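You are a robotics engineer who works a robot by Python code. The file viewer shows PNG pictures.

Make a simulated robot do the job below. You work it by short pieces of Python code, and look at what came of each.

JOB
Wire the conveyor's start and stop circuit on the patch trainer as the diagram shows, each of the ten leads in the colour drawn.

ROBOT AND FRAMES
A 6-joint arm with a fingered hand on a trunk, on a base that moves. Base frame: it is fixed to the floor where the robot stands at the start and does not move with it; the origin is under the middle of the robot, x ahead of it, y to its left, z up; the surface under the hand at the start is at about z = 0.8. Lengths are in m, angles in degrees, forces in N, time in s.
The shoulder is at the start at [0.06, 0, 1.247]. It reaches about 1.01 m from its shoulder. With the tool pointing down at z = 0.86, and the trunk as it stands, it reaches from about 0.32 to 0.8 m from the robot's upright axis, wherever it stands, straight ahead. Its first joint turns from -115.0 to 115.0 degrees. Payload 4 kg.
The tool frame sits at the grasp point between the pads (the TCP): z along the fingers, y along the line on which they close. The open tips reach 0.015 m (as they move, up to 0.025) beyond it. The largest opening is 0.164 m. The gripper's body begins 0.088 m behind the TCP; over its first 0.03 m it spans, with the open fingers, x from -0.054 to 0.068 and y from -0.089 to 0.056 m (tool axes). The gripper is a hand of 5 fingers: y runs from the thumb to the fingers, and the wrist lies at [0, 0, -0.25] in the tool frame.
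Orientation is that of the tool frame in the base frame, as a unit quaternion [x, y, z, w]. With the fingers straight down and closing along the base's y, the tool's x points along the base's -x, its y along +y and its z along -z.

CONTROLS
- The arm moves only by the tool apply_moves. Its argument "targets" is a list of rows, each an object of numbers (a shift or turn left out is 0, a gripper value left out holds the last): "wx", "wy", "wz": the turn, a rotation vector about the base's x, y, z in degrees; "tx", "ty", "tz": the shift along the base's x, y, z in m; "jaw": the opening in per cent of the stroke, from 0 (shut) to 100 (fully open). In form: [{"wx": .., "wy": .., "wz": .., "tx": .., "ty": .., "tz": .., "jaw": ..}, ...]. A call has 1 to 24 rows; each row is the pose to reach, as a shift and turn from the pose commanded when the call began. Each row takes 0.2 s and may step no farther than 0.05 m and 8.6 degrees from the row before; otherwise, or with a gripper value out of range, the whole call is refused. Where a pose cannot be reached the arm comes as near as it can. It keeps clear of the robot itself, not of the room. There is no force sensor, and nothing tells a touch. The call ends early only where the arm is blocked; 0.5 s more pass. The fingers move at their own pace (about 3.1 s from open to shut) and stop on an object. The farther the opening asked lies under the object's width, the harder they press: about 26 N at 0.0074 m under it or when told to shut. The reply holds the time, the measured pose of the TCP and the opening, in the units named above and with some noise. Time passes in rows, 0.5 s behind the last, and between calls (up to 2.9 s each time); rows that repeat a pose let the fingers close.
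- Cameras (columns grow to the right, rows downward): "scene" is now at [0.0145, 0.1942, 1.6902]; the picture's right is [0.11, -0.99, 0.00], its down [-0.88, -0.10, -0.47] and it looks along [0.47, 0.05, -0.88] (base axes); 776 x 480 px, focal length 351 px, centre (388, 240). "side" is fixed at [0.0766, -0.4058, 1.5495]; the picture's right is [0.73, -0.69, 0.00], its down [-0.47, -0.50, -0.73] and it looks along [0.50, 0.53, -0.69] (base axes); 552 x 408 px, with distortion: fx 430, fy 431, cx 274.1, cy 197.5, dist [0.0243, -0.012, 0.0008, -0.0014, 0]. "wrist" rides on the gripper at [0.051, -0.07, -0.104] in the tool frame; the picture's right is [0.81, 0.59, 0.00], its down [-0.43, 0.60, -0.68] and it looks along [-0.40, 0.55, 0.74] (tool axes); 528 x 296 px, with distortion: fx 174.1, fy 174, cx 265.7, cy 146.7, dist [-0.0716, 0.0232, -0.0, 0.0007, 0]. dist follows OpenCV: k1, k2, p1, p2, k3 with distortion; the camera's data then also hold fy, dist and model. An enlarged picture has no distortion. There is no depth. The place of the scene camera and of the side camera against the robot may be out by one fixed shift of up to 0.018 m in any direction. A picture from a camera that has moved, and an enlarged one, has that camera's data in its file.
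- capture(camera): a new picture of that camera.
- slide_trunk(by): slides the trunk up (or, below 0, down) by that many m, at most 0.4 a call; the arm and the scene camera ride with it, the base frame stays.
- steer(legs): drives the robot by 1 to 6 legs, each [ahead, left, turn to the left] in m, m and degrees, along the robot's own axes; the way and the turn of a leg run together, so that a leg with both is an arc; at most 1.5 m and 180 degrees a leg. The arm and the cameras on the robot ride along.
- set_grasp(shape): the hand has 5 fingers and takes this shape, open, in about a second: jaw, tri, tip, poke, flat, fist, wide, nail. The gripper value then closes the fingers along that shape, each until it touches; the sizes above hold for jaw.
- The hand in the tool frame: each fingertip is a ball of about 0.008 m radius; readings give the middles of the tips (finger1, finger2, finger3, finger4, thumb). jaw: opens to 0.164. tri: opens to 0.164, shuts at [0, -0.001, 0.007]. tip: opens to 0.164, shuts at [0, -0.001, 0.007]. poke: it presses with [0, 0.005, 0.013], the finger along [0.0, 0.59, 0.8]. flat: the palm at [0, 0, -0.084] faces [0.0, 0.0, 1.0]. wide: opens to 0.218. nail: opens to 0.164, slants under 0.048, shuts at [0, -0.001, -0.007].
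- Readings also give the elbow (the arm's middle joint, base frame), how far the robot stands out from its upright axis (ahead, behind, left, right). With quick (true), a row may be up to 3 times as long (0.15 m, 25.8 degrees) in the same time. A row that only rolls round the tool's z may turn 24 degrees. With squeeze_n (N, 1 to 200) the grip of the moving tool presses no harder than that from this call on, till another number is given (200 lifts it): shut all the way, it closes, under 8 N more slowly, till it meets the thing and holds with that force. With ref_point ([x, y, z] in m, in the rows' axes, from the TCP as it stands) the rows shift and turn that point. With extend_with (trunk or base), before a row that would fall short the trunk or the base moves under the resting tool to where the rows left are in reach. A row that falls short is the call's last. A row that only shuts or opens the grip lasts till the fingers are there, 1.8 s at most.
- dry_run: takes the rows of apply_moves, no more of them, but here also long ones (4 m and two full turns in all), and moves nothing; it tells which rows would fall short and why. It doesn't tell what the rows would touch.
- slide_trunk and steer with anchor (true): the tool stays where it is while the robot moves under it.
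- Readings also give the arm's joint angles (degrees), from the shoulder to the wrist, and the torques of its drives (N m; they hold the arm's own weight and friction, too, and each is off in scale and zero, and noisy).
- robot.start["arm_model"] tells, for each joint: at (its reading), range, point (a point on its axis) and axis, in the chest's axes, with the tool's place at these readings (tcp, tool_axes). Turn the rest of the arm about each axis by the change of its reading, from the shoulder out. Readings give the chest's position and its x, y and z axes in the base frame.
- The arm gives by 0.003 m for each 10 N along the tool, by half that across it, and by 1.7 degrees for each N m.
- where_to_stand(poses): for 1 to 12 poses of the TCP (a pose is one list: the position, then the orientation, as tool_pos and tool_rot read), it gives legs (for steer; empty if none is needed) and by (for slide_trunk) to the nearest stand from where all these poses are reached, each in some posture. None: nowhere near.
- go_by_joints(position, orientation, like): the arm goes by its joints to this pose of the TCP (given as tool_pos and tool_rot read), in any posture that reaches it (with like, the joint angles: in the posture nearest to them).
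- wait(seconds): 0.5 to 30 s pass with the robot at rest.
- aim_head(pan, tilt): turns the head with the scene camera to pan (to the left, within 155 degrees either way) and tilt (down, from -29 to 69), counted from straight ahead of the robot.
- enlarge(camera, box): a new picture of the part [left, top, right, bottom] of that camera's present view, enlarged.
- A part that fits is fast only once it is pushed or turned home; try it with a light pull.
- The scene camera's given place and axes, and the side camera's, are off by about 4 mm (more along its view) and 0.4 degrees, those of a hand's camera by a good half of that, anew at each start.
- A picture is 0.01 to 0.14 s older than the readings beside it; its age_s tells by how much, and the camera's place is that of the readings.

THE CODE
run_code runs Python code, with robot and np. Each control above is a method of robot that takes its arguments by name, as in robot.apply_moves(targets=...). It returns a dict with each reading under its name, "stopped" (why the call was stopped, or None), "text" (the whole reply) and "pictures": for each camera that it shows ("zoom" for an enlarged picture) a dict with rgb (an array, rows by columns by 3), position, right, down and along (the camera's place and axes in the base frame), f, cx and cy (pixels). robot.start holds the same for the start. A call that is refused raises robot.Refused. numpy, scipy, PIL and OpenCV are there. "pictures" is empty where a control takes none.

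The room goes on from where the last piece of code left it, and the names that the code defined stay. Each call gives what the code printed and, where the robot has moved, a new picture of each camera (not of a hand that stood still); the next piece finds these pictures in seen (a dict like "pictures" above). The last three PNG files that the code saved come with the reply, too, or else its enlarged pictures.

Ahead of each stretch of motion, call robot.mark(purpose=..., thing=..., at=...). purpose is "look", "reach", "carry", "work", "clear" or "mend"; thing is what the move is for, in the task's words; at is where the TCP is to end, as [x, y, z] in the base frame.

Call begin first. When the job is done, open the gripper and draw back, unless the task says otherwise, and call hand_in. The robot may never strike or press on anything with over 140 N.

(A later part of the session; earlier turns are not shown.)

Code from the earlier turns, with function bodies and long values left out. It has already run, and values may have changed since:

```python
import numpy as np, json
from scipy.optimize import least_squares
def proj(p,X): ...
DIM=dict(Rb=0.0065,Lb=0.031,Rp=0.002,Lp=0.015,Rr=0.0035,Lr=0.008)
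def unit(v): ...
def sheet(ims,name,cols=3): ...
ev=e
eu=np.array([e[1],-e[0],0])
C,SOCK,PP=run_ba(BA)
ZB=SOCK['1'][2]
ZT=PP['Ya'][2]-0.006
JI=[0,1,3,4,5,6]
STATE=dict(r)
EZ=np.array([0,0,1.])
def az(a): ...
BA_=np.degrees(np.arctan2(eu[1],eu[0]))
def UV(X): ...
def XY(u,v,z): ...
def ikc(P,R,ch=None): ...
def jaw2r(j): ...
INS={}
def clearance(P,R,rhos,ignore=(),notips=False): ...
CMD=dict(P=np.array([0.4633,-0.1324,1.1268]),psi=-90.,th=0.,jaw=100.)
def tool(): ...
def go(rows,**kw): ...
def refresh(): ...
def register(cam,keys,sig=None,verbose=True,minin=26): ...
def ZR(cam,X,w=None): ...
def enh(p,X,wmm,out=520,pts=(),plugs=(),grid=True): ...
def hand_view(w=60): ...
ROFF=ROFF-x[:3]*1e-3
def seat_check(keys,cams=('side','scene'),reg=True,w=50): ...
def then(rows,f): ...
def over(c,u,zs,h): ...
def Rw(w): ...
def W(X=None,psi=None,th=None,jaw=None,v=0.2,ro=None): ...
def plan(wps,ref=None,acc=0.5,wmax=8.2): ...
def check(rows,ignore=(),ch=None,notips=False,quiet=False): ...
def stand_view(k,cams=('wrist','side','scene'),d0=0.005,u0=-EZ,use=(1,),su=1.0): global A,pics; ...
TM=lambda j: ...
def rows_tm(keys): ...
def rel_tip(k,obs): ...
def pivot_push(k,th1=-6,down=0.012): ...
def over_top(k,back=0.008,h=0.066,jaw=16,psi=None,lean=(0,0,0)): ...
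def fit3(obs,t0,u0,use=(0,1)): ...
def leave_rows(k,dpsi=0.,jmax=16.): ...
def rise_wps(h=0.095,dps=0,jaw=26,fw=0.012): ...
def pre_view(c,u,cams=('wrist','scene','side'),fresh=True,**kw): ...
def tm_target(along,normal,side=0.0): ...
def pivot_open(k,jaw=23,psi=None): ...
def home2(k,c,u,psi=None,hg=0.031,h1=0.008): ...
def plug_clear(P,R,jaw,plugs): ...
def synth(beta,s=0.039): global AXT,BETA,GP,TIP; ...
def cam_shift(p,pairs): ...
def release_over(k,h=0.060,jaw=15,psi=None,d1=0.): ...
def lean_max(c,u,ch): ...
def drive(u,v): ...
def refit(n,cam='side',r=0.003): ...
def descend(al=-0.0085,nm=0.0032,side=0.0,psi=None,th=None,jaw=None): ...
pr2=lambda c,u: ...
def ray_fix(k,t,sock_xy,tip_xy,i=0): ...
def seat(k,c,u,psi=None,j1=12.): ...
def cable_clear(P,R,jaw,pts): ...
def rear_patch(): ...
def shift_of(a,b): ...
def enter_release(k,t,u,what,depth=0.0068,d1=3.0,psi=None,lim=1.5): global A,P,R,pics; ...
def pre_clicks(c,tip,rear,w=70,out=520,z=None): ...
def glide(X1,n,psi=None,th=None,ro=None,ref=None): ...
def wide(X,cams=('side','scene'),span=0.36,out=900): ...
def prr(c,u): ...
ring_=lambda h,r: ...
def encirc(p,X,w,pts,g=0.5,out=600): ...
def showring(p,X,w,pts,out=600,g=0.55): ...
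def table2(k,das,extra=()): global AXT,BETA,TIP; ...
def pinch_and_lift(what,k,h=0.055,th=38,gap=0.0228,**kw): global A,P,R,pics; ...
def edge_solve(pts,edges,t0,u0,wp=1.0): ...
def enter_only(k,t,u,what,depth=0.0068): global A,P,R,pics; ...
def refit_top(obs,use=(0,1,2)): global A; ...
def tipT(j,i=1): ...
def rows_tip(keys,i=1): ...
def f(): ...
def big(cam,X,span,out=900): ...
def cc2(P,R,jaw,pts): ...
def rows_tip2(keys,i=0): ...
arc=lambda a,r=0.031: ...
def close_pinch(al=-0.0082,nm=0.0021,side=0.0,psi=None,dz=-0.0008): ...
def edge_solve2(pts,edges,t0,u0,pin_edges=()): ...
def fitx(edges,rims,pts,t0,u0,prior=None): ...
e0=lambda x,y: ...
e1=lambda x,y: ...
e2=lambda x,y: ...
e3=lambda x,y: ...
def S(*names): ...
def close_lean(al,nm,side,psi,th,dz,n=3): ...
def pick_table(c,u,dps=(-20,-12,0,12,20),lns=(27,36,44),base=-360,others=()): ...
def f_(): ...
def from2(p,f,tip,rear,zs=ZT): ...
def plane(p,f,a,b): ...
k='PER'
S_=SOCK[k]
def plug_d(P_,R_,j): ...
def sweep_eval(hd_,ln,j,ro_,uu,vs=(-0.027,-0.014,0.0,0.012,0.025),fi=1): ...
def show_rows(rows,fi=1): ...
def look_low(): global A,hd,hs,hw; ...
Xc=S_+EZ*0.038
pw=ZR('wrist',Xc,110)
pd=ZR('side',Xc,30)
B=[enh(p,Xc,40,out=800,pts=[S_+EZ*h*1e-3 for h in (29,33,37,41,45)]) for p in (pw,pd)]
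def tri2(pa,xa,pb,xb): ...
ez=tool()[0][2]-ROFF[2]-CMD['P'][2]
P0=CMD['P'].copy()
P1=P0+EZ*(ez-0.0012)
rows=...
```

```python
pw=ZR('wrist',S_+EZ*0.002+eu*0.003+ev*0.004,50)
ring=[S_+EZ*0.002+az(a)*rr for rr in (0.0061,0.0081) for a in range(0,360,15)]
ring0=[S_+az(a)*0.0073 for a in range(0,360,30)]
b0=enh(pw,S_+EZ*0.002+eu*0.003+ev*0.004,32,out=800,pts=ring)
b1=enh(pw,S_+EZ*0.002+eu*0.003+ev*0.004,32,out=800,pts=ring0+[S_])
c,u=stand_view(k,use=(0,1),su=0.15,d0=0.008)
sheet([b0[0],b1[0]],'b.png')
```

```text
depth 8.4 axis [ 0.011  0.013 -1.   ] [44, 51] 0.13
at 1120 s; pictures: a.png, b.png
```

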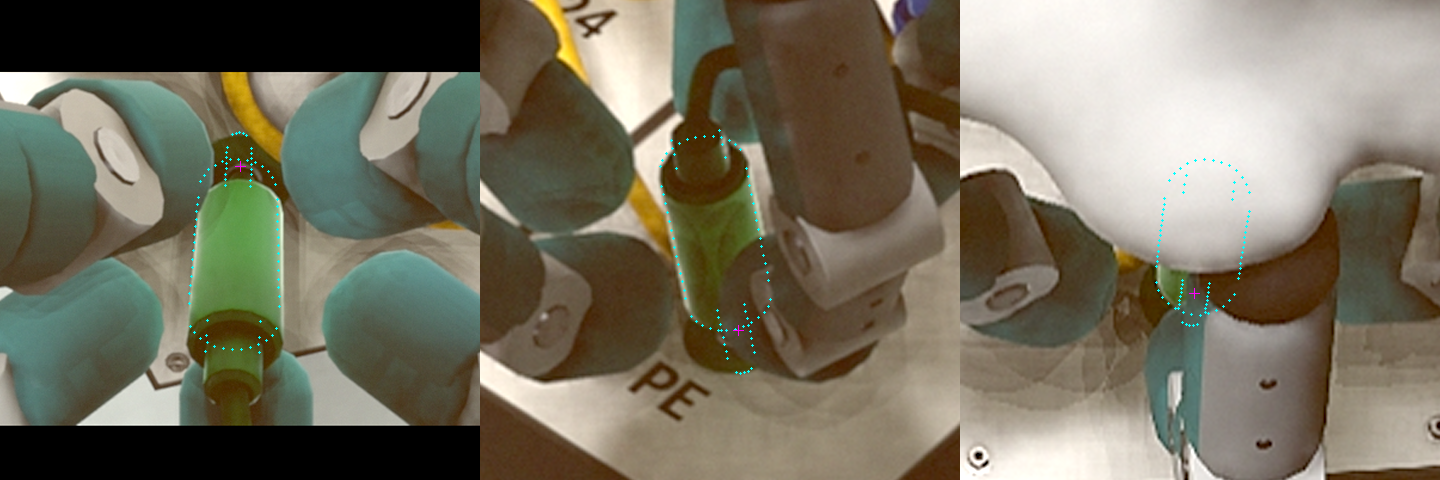

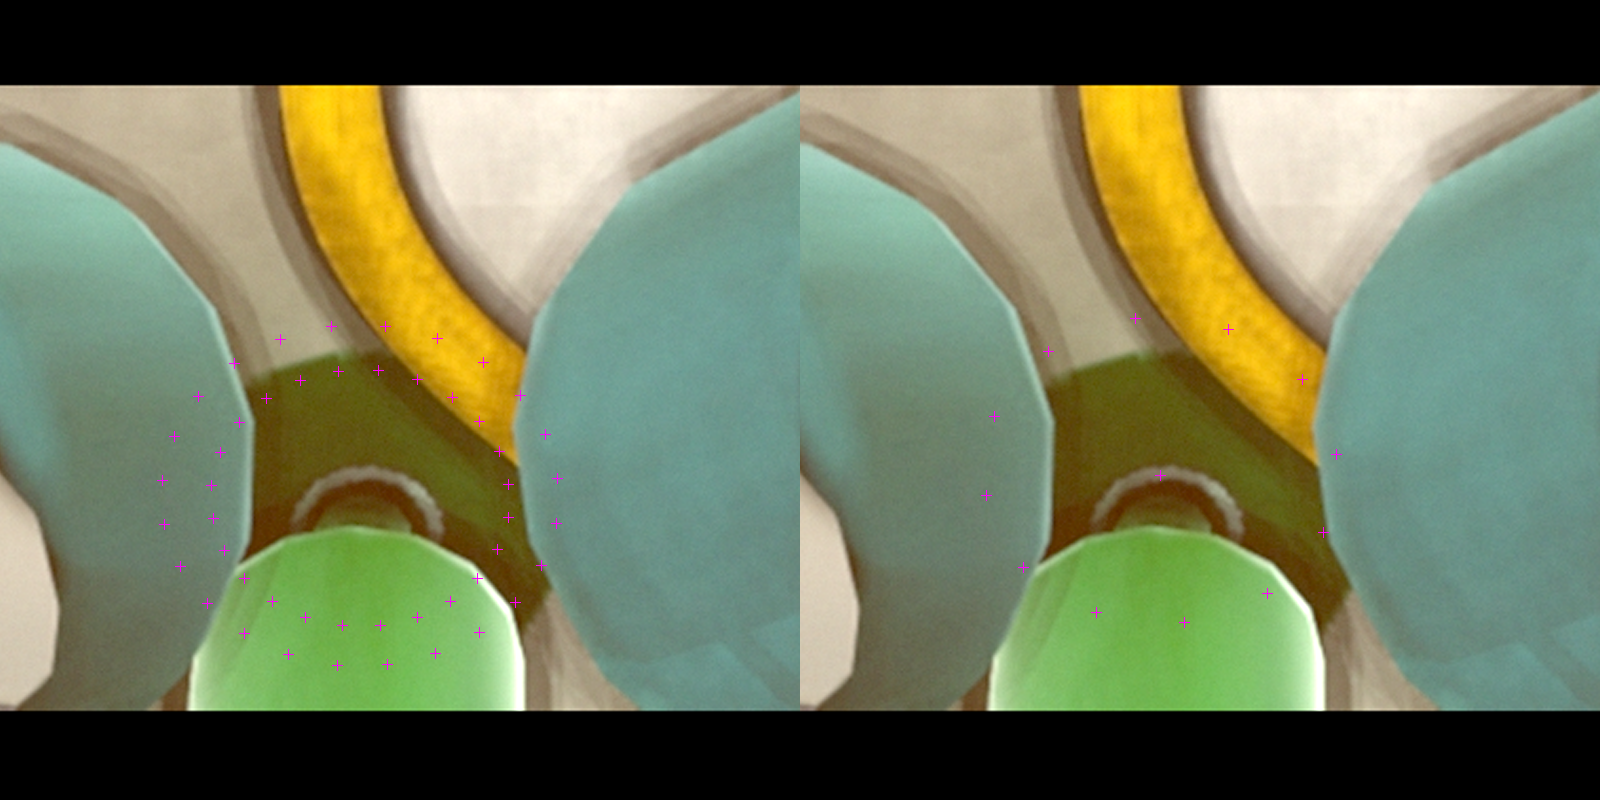

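```python
P0=CMD['P'].copy()
rows=[dict(CMD,jaw=12.)]+[dict(CMD,jaw=0.,P=P0-EZ*dz) for dz in (0.0,0.0007,0.0015,0.0028,0.005,0.008,0.012,0.016,0.019,0.0212)]
robot.mark(purpose='work', thing='green plug pushed home in the right PE socket', at=[float(x) for x in rows[-1]['P']])
go(rows,squeeze_n=200)
look_low()
```

```text
t 1122.9 err mm [ 0.8 -1.4  9.5] deg [-0.2 -0.2 -0.1] width 0.0216 q [-34.  18. 141.  -0.  20.  96.] stopped None
[[10.1, -2.6, 1.9], [6.6, 9.2, 2.8], [-6.2, 9.1, 2.0], [-11.0, -3.3, 3.0], [-0.2, -11.4, 1.9]] [10.4 11.3 11.  11.5 11.4]
[-1.6 11.1 -0.2  4.2  0.  -0.8  0.1]
tips over socket [[9.7, 4.7, 21.9], [10.0, -7.6, 21.0], [-2.2, -11.4, 21.8], [-10.6, -1.1, 20.7], [-2.8, 9.9, 21.8]]
at 1123 s; pictures: scene, wrist, side, a.png, b.png
```

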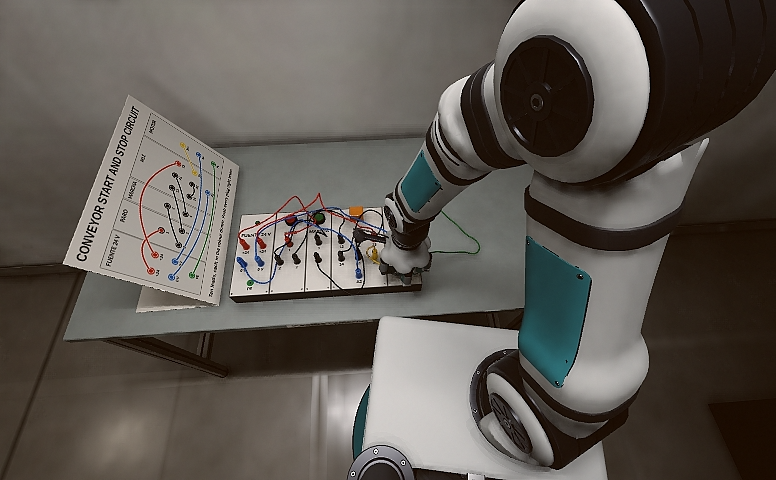

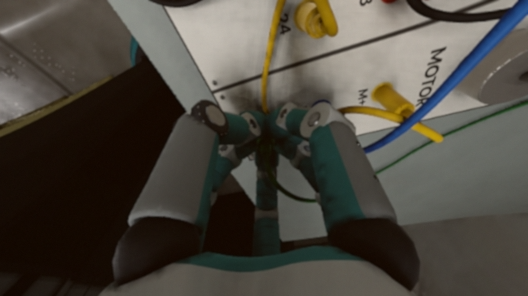

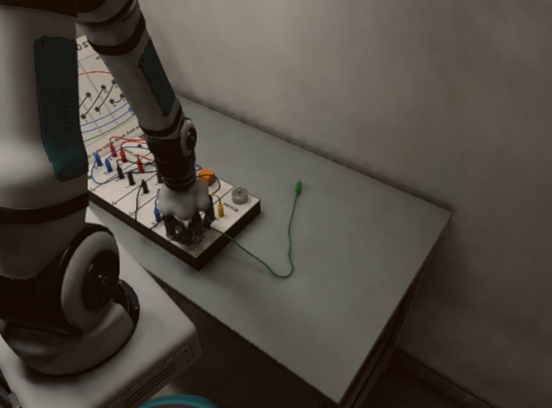

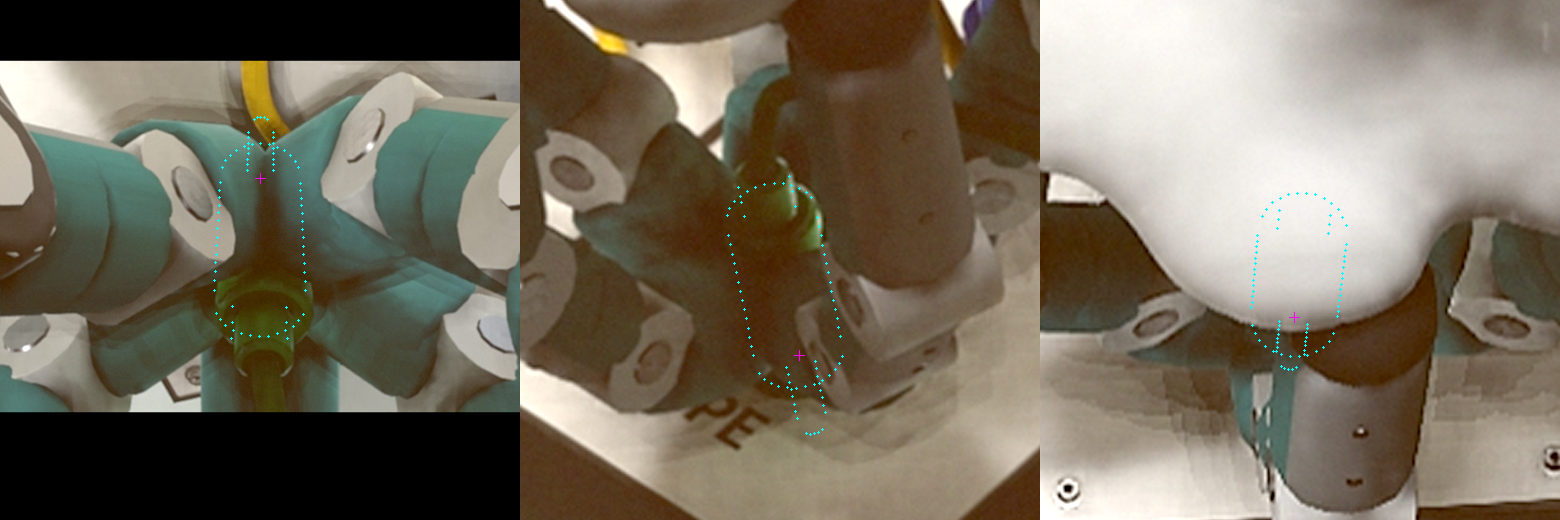

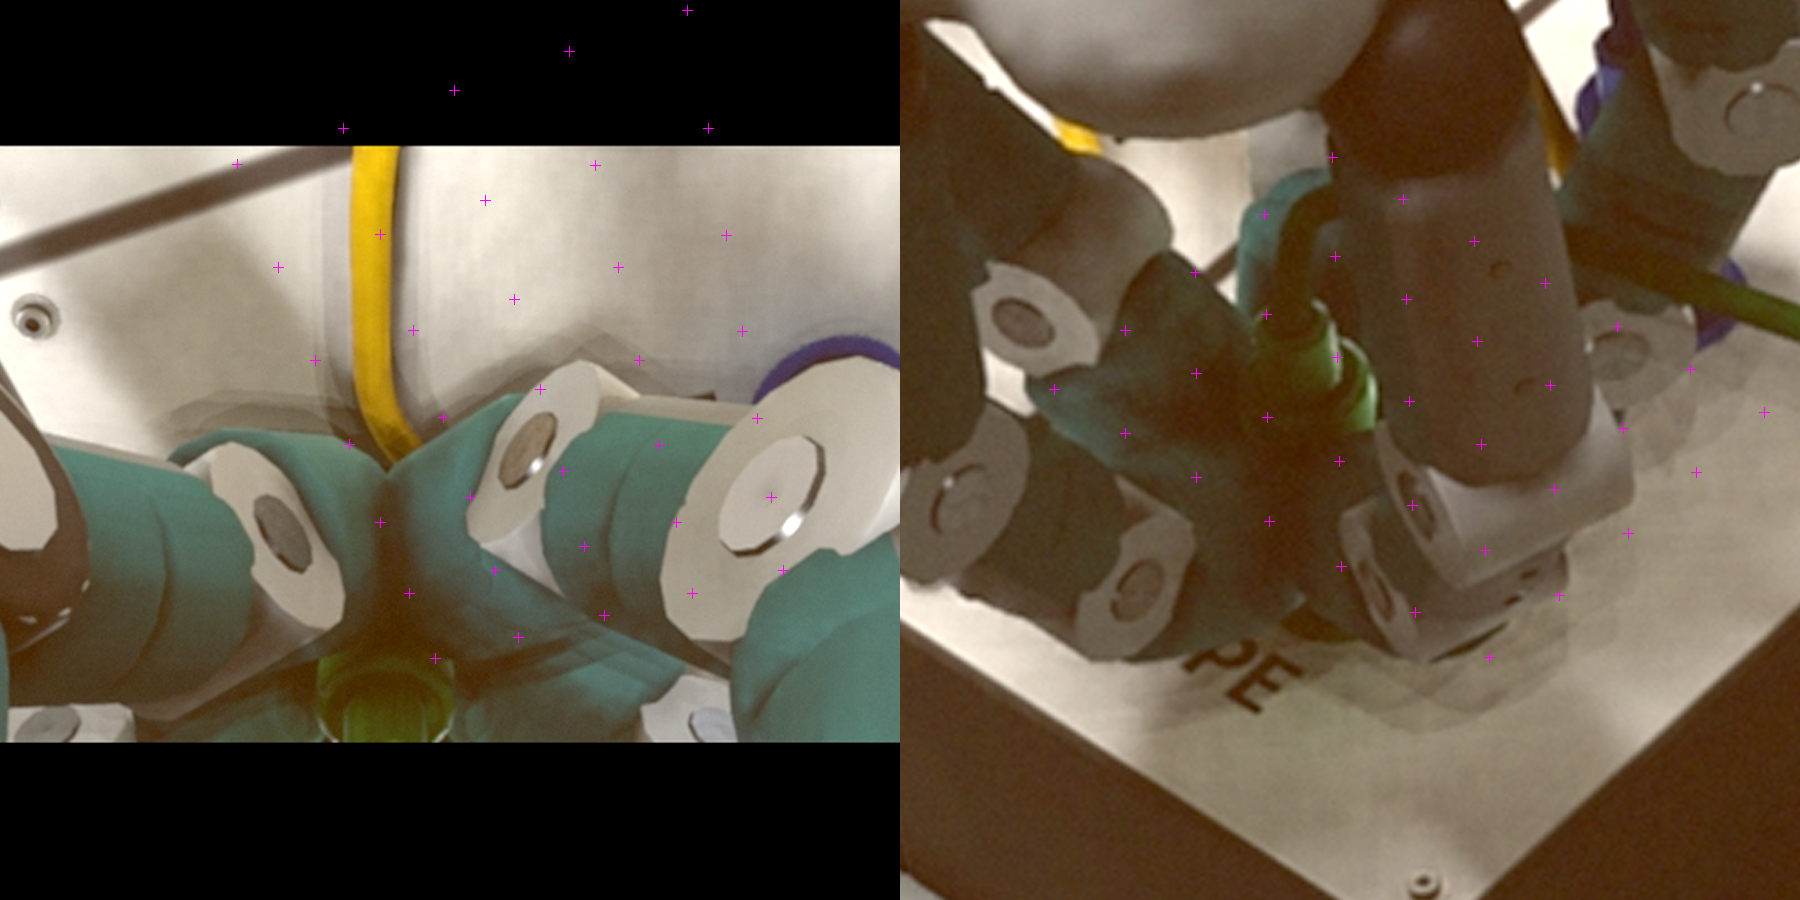

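```python
Xg=XY(0.71,0.01,ZT+0.006)
pg=[ZR(cam,Xg) for cam in ('side','scene')]
B=[enh(p,Xg,110,out=700,pts=[Xg]) for p in pg]; sheet([b[0] for b in B],'b.png')
```

```text
at 1123 s; pictures: b.png
```

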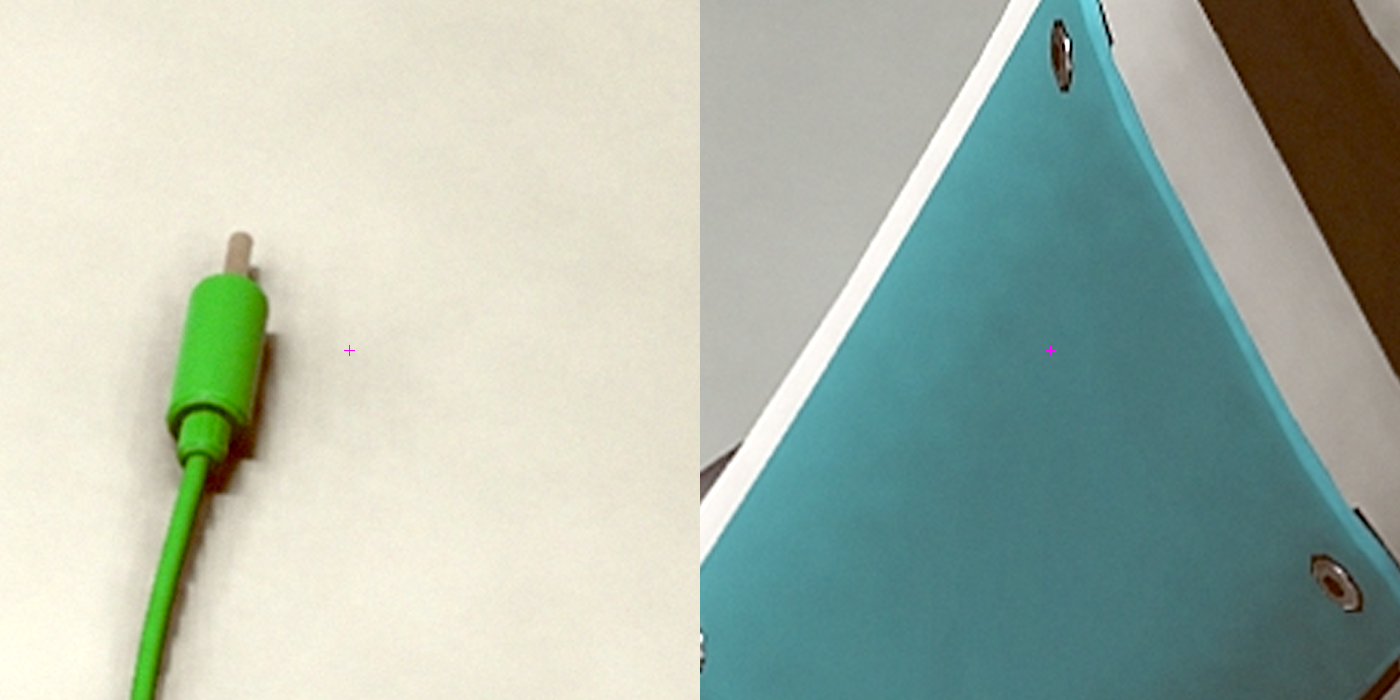

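```python
cg,ug=from2(pg[0],B[0][1],(241,239),(201,457))
print(CMD)
```

```text
[0.6953 0.025  0.8035] 26.9 len 52.0
{'P': array([0.3574, 0.1592, 0.8537]), 'psi': np.float64(-241.63990356411355), 'th': np.float64(0.0), 'jaw': 0.0, 'ro': np.float64(0.0)}
at 1123 s; pictures: none, as the robot has not moved
```

```python
psg=26.9+BA_-360
r1=leave_rows(k,0,16)
def f():
    return plan(rise_wps(h=0.11,jaw=20,fw=0)+[W(XY(0.47,0.045,ZB+0.135),psi=-275,th=14,jaw=22,v=0.2),W(XY(0.62,0.015,ZB+0.085),psi=-311,th=32,v=0.2),W(over(cg,ug,ZT,0.028),psi=psg,th=38,v=0.1)])
rows=then(r1,f); r2=rows[len(r1):]
INS[k]=1
check(rows,ignore=('plug PER',))
for w in rows[::2]:
    print(np.round(UV(w['P']),3),round(w['psi']),round(w['th']),round(w['jaw']),np.round(ikc(w['P'],Rw(w))[JI]),[(float(a),b,c_) for a,b,c_ in clearance(w['P'],Rw(w),[jaw2r(w['jaw'])]*5)[:2]])
```

```text
25 rows; joints [-34.   2. 111.   0.  18.  39.] [ -8.  43. 142. 118.  40.  96.] jump 12 OK | nearest [(-0.0, 'board', 'f1tip', 0), (11.4, 'plug M-', 'f2', 3), (22.6, 'plug 24', 'f1', 3)]
[0.38  0.092 0.858] -242 0 0 [-34.  20. 141.   0.  19.  96.] [(-8.1, 'plug PER', 'f3tip'), (-0.0, 'board', 'f1tip')]
[0.38  0.092 0.862] -242 0 12 [-34.  20. 141.   0.  19.  96.] [(1.8, 'plug PER', 'f3tip'), (4.0, 'board', 'f1tip')]
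[0.38  0.092 0.866] -242 0 16 [-34.  19. 141.   0.  20.  96.] [(5.0, 'plug PER', 'f3tip'), (8.0, 'board', 'f1tip')]
[0.38  0.092 0.902] -242 0 16 [-34.  12. 142.   0.  26.  96.] [(14.3, 'plug PER', 'f3tip'), (23.7, 'plug M-', 'f2tip')]
[0.381 0.092 0.961] -242 0 20 [-34.   2. 141.   0.  37.  96.] [(69.0, 'plug PER', 'f3tip'), (70.8, 'plug M-', 'f2tip')]
[0.421 0.08  0.98 ] -257 6 22 [-26.   3. 136.  10.  40.  95.] [(87.4, 'plug PER', 'f4tip'), (87.6, 'plug M-', 'f1tip')]
[0.465 0.067 0.988] -272 13 22 [-19.   6. 132.  19.  39.  96.] [(96.0, 'plug M-', 'f4tip'), (97.4, 'plug M+', 'f1tip')]
[0.52  0.051 0.984] -287 20 22 [-13.  11. 128.  31.  35.  95.] [(95.9, 'plug M+', 'f3tip'), (101.9, 'motor', 'f2tip')]
[0.584 0.034 0.966] -301 27 22 [ -9.  18. 124.  47.  28.  89.] [(83.2, 'motor', 'f3tip'), (101.1, 'board', 'f3tip')]
[0.638 0.024 0.939] -312 33 22 [ -8.  26. 120.  68.  22.  78.] [(85.3, 'motor', 'f3'), (88.1, 'board', 'f3tip')]
[0.664 0.024 0.91 ] -317 35 22 [ -9.  32. 117.  86.  19.  65.] [(69.8, 'board', 'f3'), (70.2, 'motor', 'f3')]
[0.684 0.026 0.876] -320 37 22 [-10.  38. 114. 104.  18.  50.] [(50.8, 'board', 'f3'), (51.9, 'table', 'f2tip')]
[0.7   0.028 0.849] -323 38 22 [-10.  43. 111. 118.  19.  39.] [(24.8, 'table', 'f2tip'), (53.4, 'board', 'f3')]
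at 1123 s; pictures: none, as the robot has not moved
```

```python
robot.mark(purpose='clear',thing='green plug seated in the right PE socket',at=[float(x) for x in r1[-1]['P']])
go(r1)
robot.mark(purpose='reach',thing='second plug of the green lead',at=[float(x) for x in r2[-1]['P']])
go(r2,squeeze_n=10)
refresh(); seat_check(['PER','M-','M+','24'],reg=False)
import shutil; shutil.copy('a.png','s.png')
c2,u2=pre_view(cg,ug,fresh=False,ry=2,cams=('wrist','side'))
```

```text
t 1124.4 err mm [ 0.9 -0.5 -0.1] deg [-0.4  0.  -0. ] width 0.0265 q [-35.  18. 141.  -0.  21.  96.] stopped None
t 1128.7 err mm [ 1.2 -1.3 -1.1] deg [-0.2  0.2  0. ] width 0.0351 q [-10.  42. 112. 116.  18.  40.] stopped None
true-cmd [-0.3  0.6 -0. ] plug moved [-2.1  4.4  0. ] 1.0 score 3.75 | tips along/left/normal [[-7.7, -19.3, 27.9], [-7.0, 11.1, 27.8]] heights [33.9 33.8]
at 1129 s; pictures: scene, wrist, side, s.png, a.png
```

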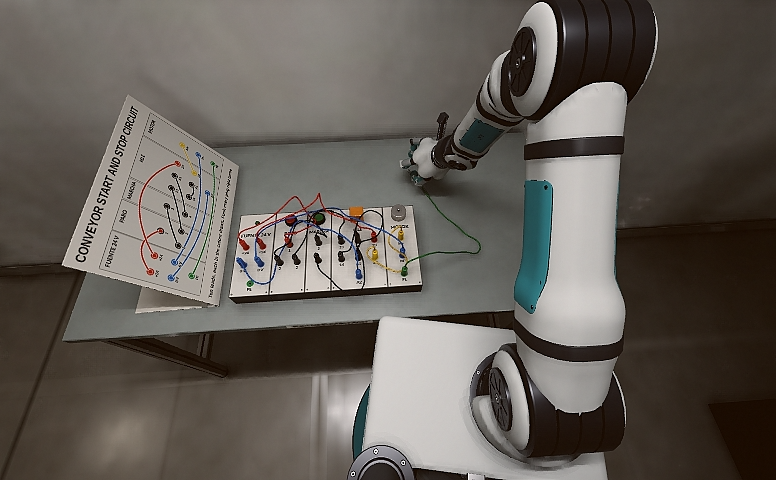

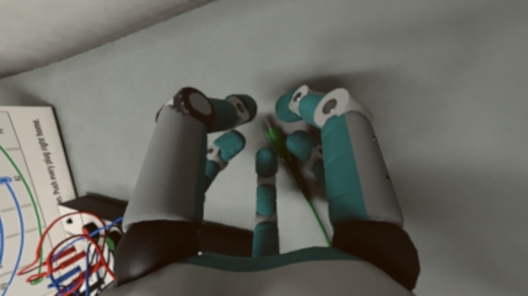

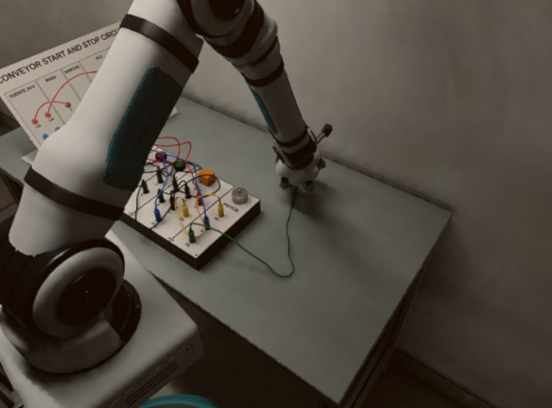

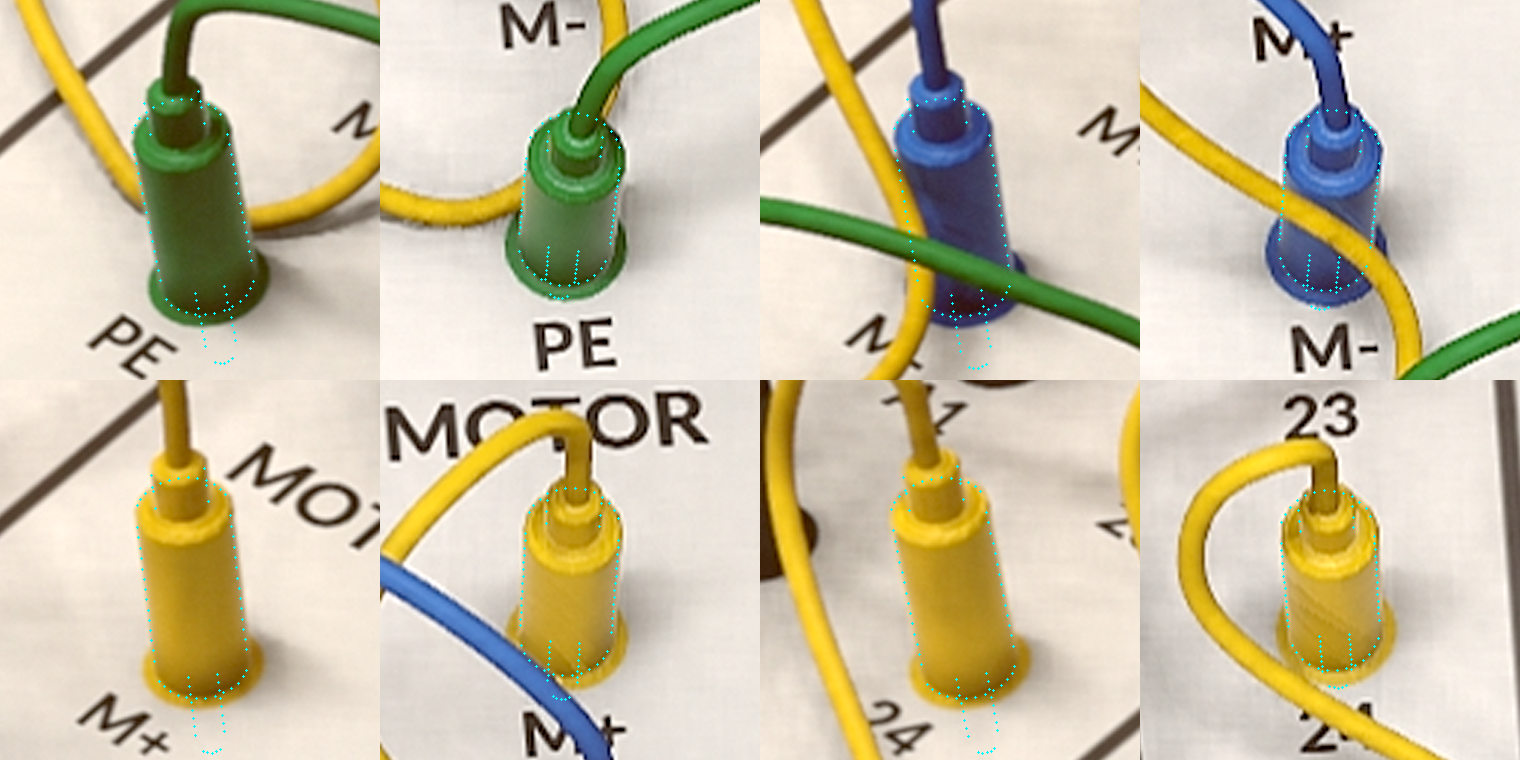

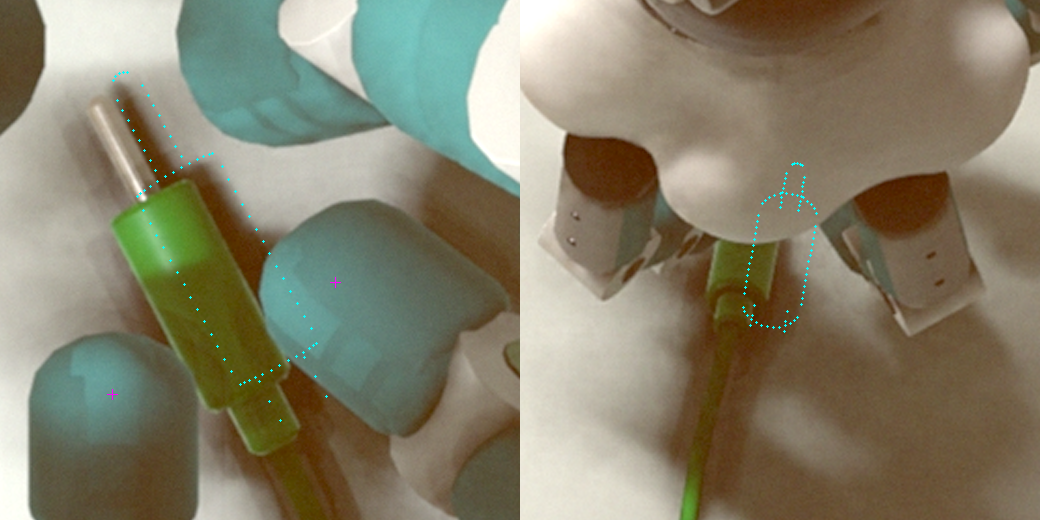

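```python
Lft=unit(np.cross(EZ,u2))
c2,u2=pre_view(c2+Lft*0.004,u2,fresh=True,ry=2,cams=('wrist','side','scene'))
```

```text
true-cmd [-0.3  0.6 -0. ] plug moved [-1.4  0.2  0. ] -1.0 score 4.93 | tips along/left/normal [[-6.3, -24.4, 27.9], [-6.1, 6.0, 27.8]] heights [33.9 33.8]
at 1129 s; pictures: a.png
```

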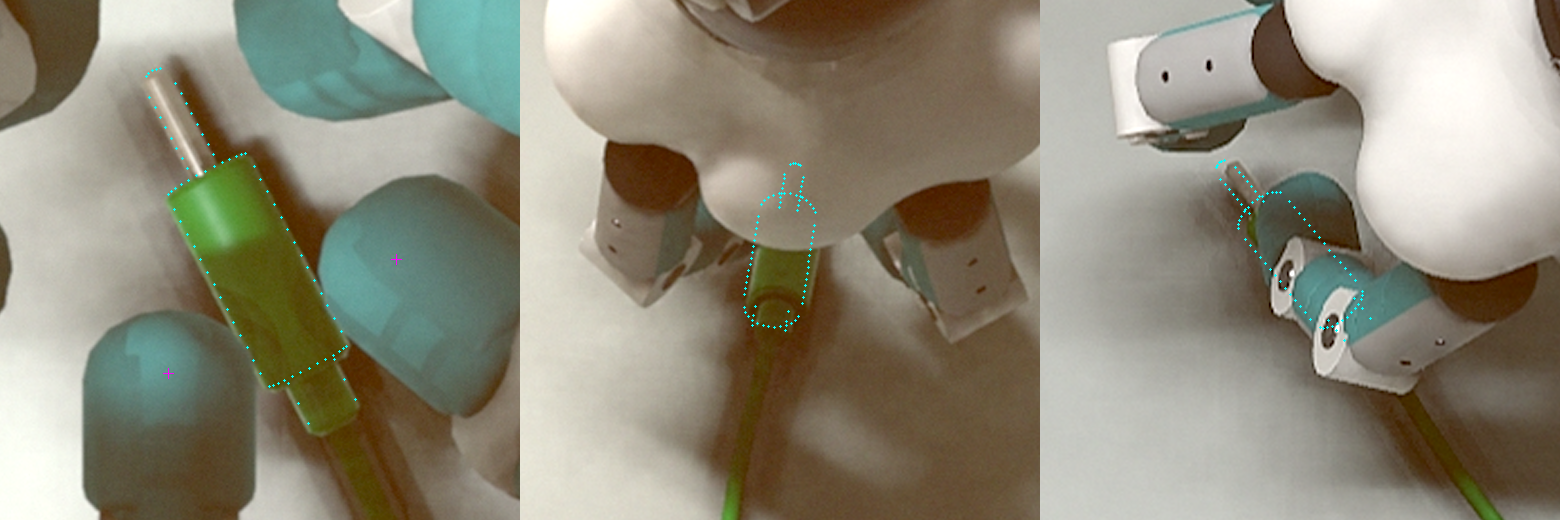

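```python
register('scene',[q for q in SOCK if q not in INS],verbose=True)
Sp=SOCK['PEL']
ps_=ZR('scene',Sp+eu*0.01); 
ringp=[Sp+EZ*0.002+az(a)*0.0081 for a in range(0,360,30)]
b0=enh(ps_,Sp+eu*0.01,70,out=800,pts=ringp+[Sp])
b0[0].save('b.png')
wide(XY(0.44,0.29,ZB+0.03),cams=('scene',),span=0.56,out=1700)
```

```text
scene PEL(0.0,0.1|7.9,39)
 -> [ 0.01  0.01  0.    0.   -0.    0.  ] rms 0.0
at 1129 s; pictures: b.png, w.png
```

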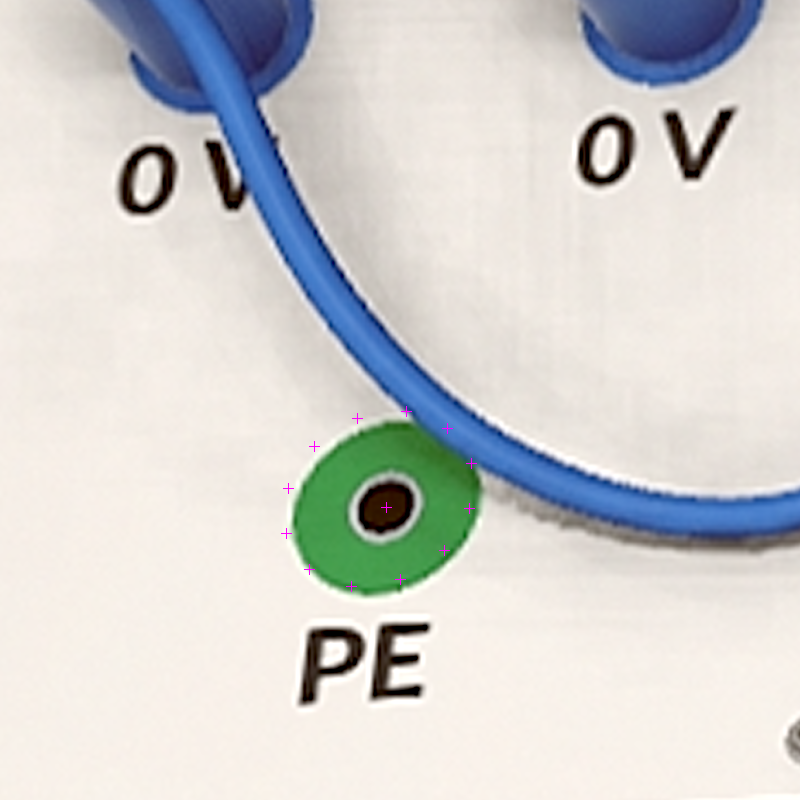

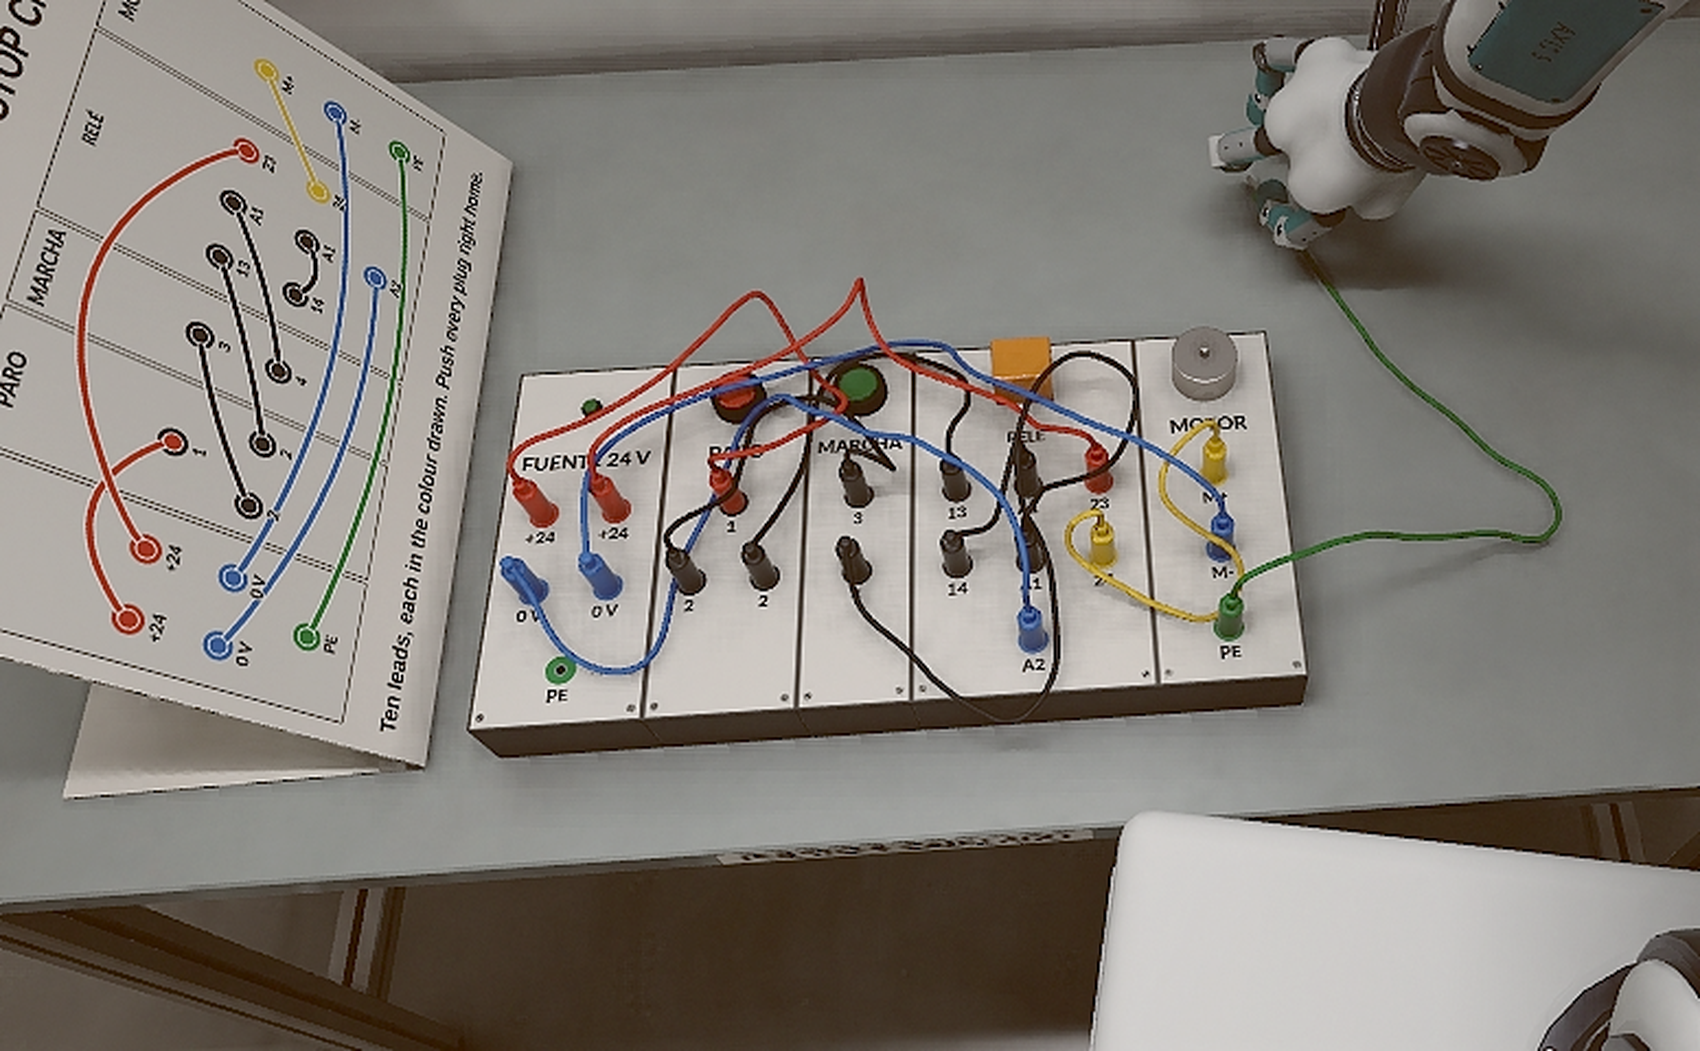

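```python
c2,u2=pre_view(c2,u2,fresh=False,ry=2,cams=('wrist',))
hd_=np.degrees(np.arctan2(u2[1],u2[0])); print(hd_-BA_)
rows=descend(al=-0.0088,nm=0.0036,side=0.0012,psi=hd_-360+0.5,jaw=24)
check(rows,notips=True)
robot.mark(purpose='reach',thing='second plug of the green lead',at=[float(x) for x in rows[-1]['P']])
go(rows)
c2,u2=pre_view(c2+unit(np.cross(EZ,u2))*0.001,u2,ry=2,cams=('wrist','side','scene'))
```

```text
true-cmd [-0.3  0.6 -0. ] plug moved [-0.1 -0.4  0. ] 1.0 score 4.95 | tips along/left/normal [[-6.4, -24.1, 27.9], [-5.6, 6.3, 27.8]] heights [33.9 33.8]
27.898075105065136
4 rows; joints [-11.  43. 111. 120.  19.  32.] [-11.  45. 112. 123.  20.  37.] jump 4 OK | nearest [(3.6, 'table', 'f2', 3), (40.8, 'board', 'f3', 3), (63.5, 'motor', 'palm', 3)]
t 1129.9 err mm [ 0.5 -1.4 -2. ] deg [-0.   0.3 -0.2] width 0.0386 q [-11.  45. 112. 121.  20.  34.] stopped None
true-cmd [-0.2  1.3  1.5] plug moved [0.8 0.6 0. ] -2.0 score 4.7 | tips along/left/normal [[-8.6, -15.9, 4.7], [-10.5, 16.9, 4.1]] heights [10.7 10.1]
at 1130 s; pictures: scene, wrist, side, a.png
```

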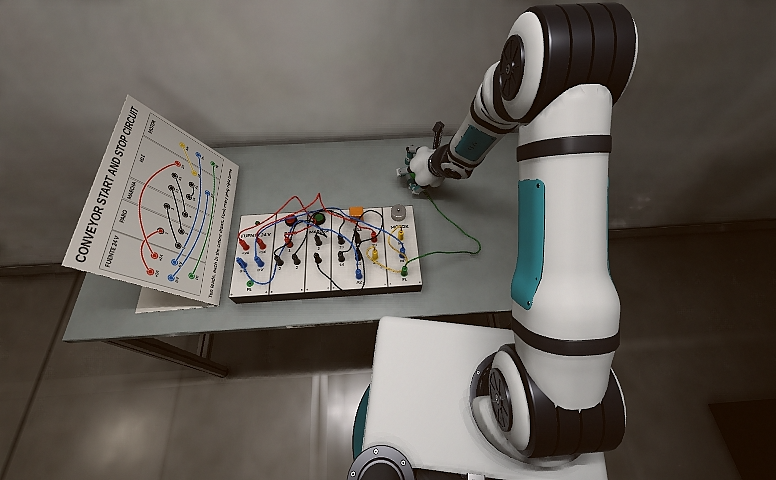

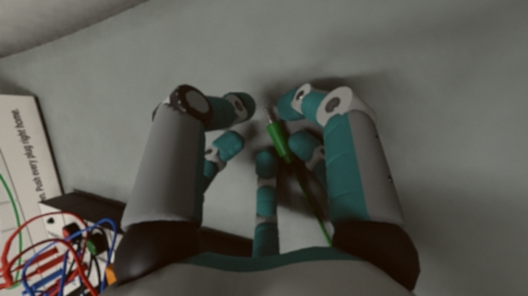

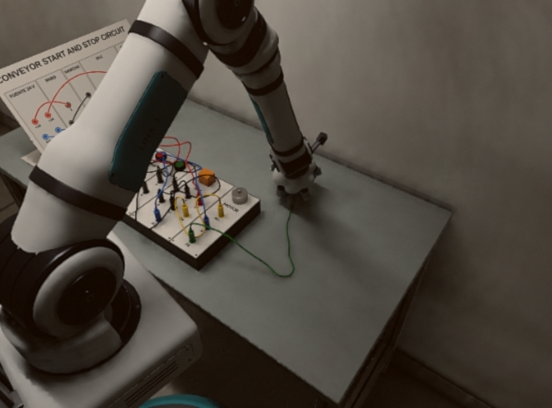

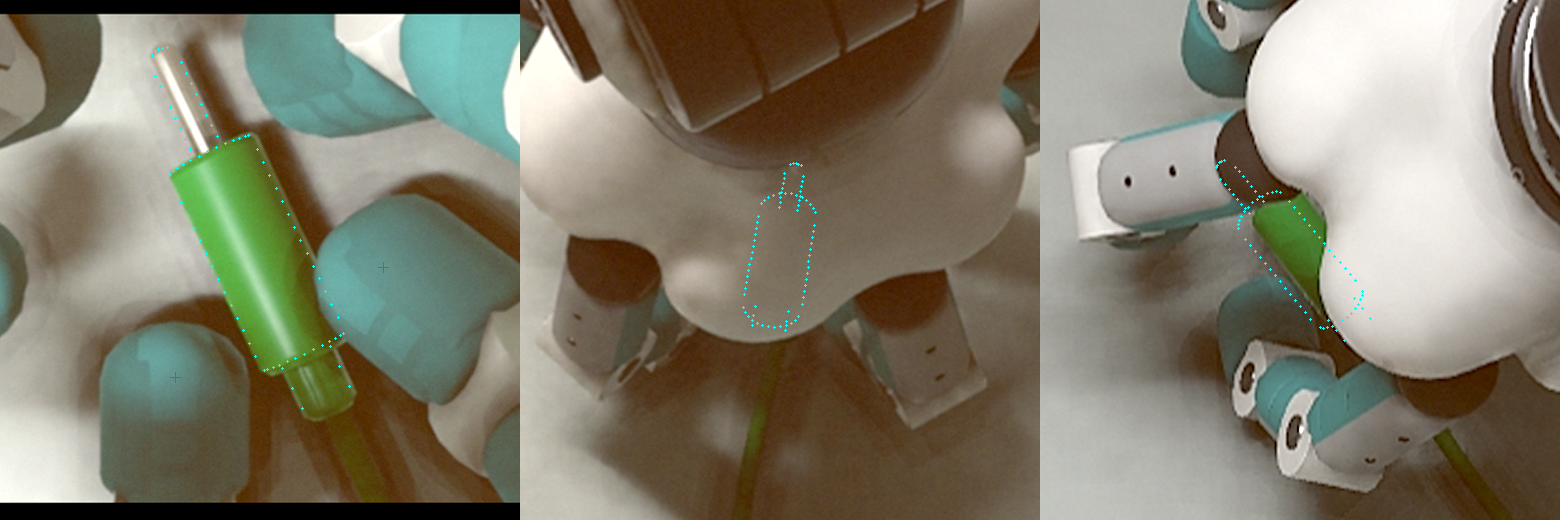

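```python
X0=tm_target(-0.0088,0.0026,0.0002); dz=-0.0008
rows=rows_tm([(X0+EZ*0.0004,CMD['psi']-2.5,None,18,1),(X0,None,None,12,2),(X0+EZ*dz*0.5,None,None,12,1),(X0+EZ*dz,None,None,5,1),(X0+EZ*dz,None,None,5,1)])
tq0=np.array(STATE['joint torques'])
go(rows,squeeze_n=10)
T=np.array(STATE['fingertips']); print(np.round(T*1e3,1).tolist(),'gap',round(np.linalg.norm(T[1]-T[2])*1e3,1),np.round(np.array(STATE['joint torques'])-tq0,1))
A,pics,P,R=hand_view()
```

```text
t 1131.5 err mm [ 1.  -0.6  0.3] deg [-0.1  0.5 -0.1] width 0.0232 q [-11.  46. 113. 130.  20.  28.] stopped None
[[9.5, -3.2, 0.7], [12.2, 8.9, 4.0], [-11.8, 10.0, 3.9], [-7.4, -2.6, 1.3], [0.2, -13.0, 3.0]] gap 24.0 [ 0.   0.3  0.1 -0.4 -0.   0.   0.1]
at 1132 s; pictures: scene, wrist, side, a.png
```

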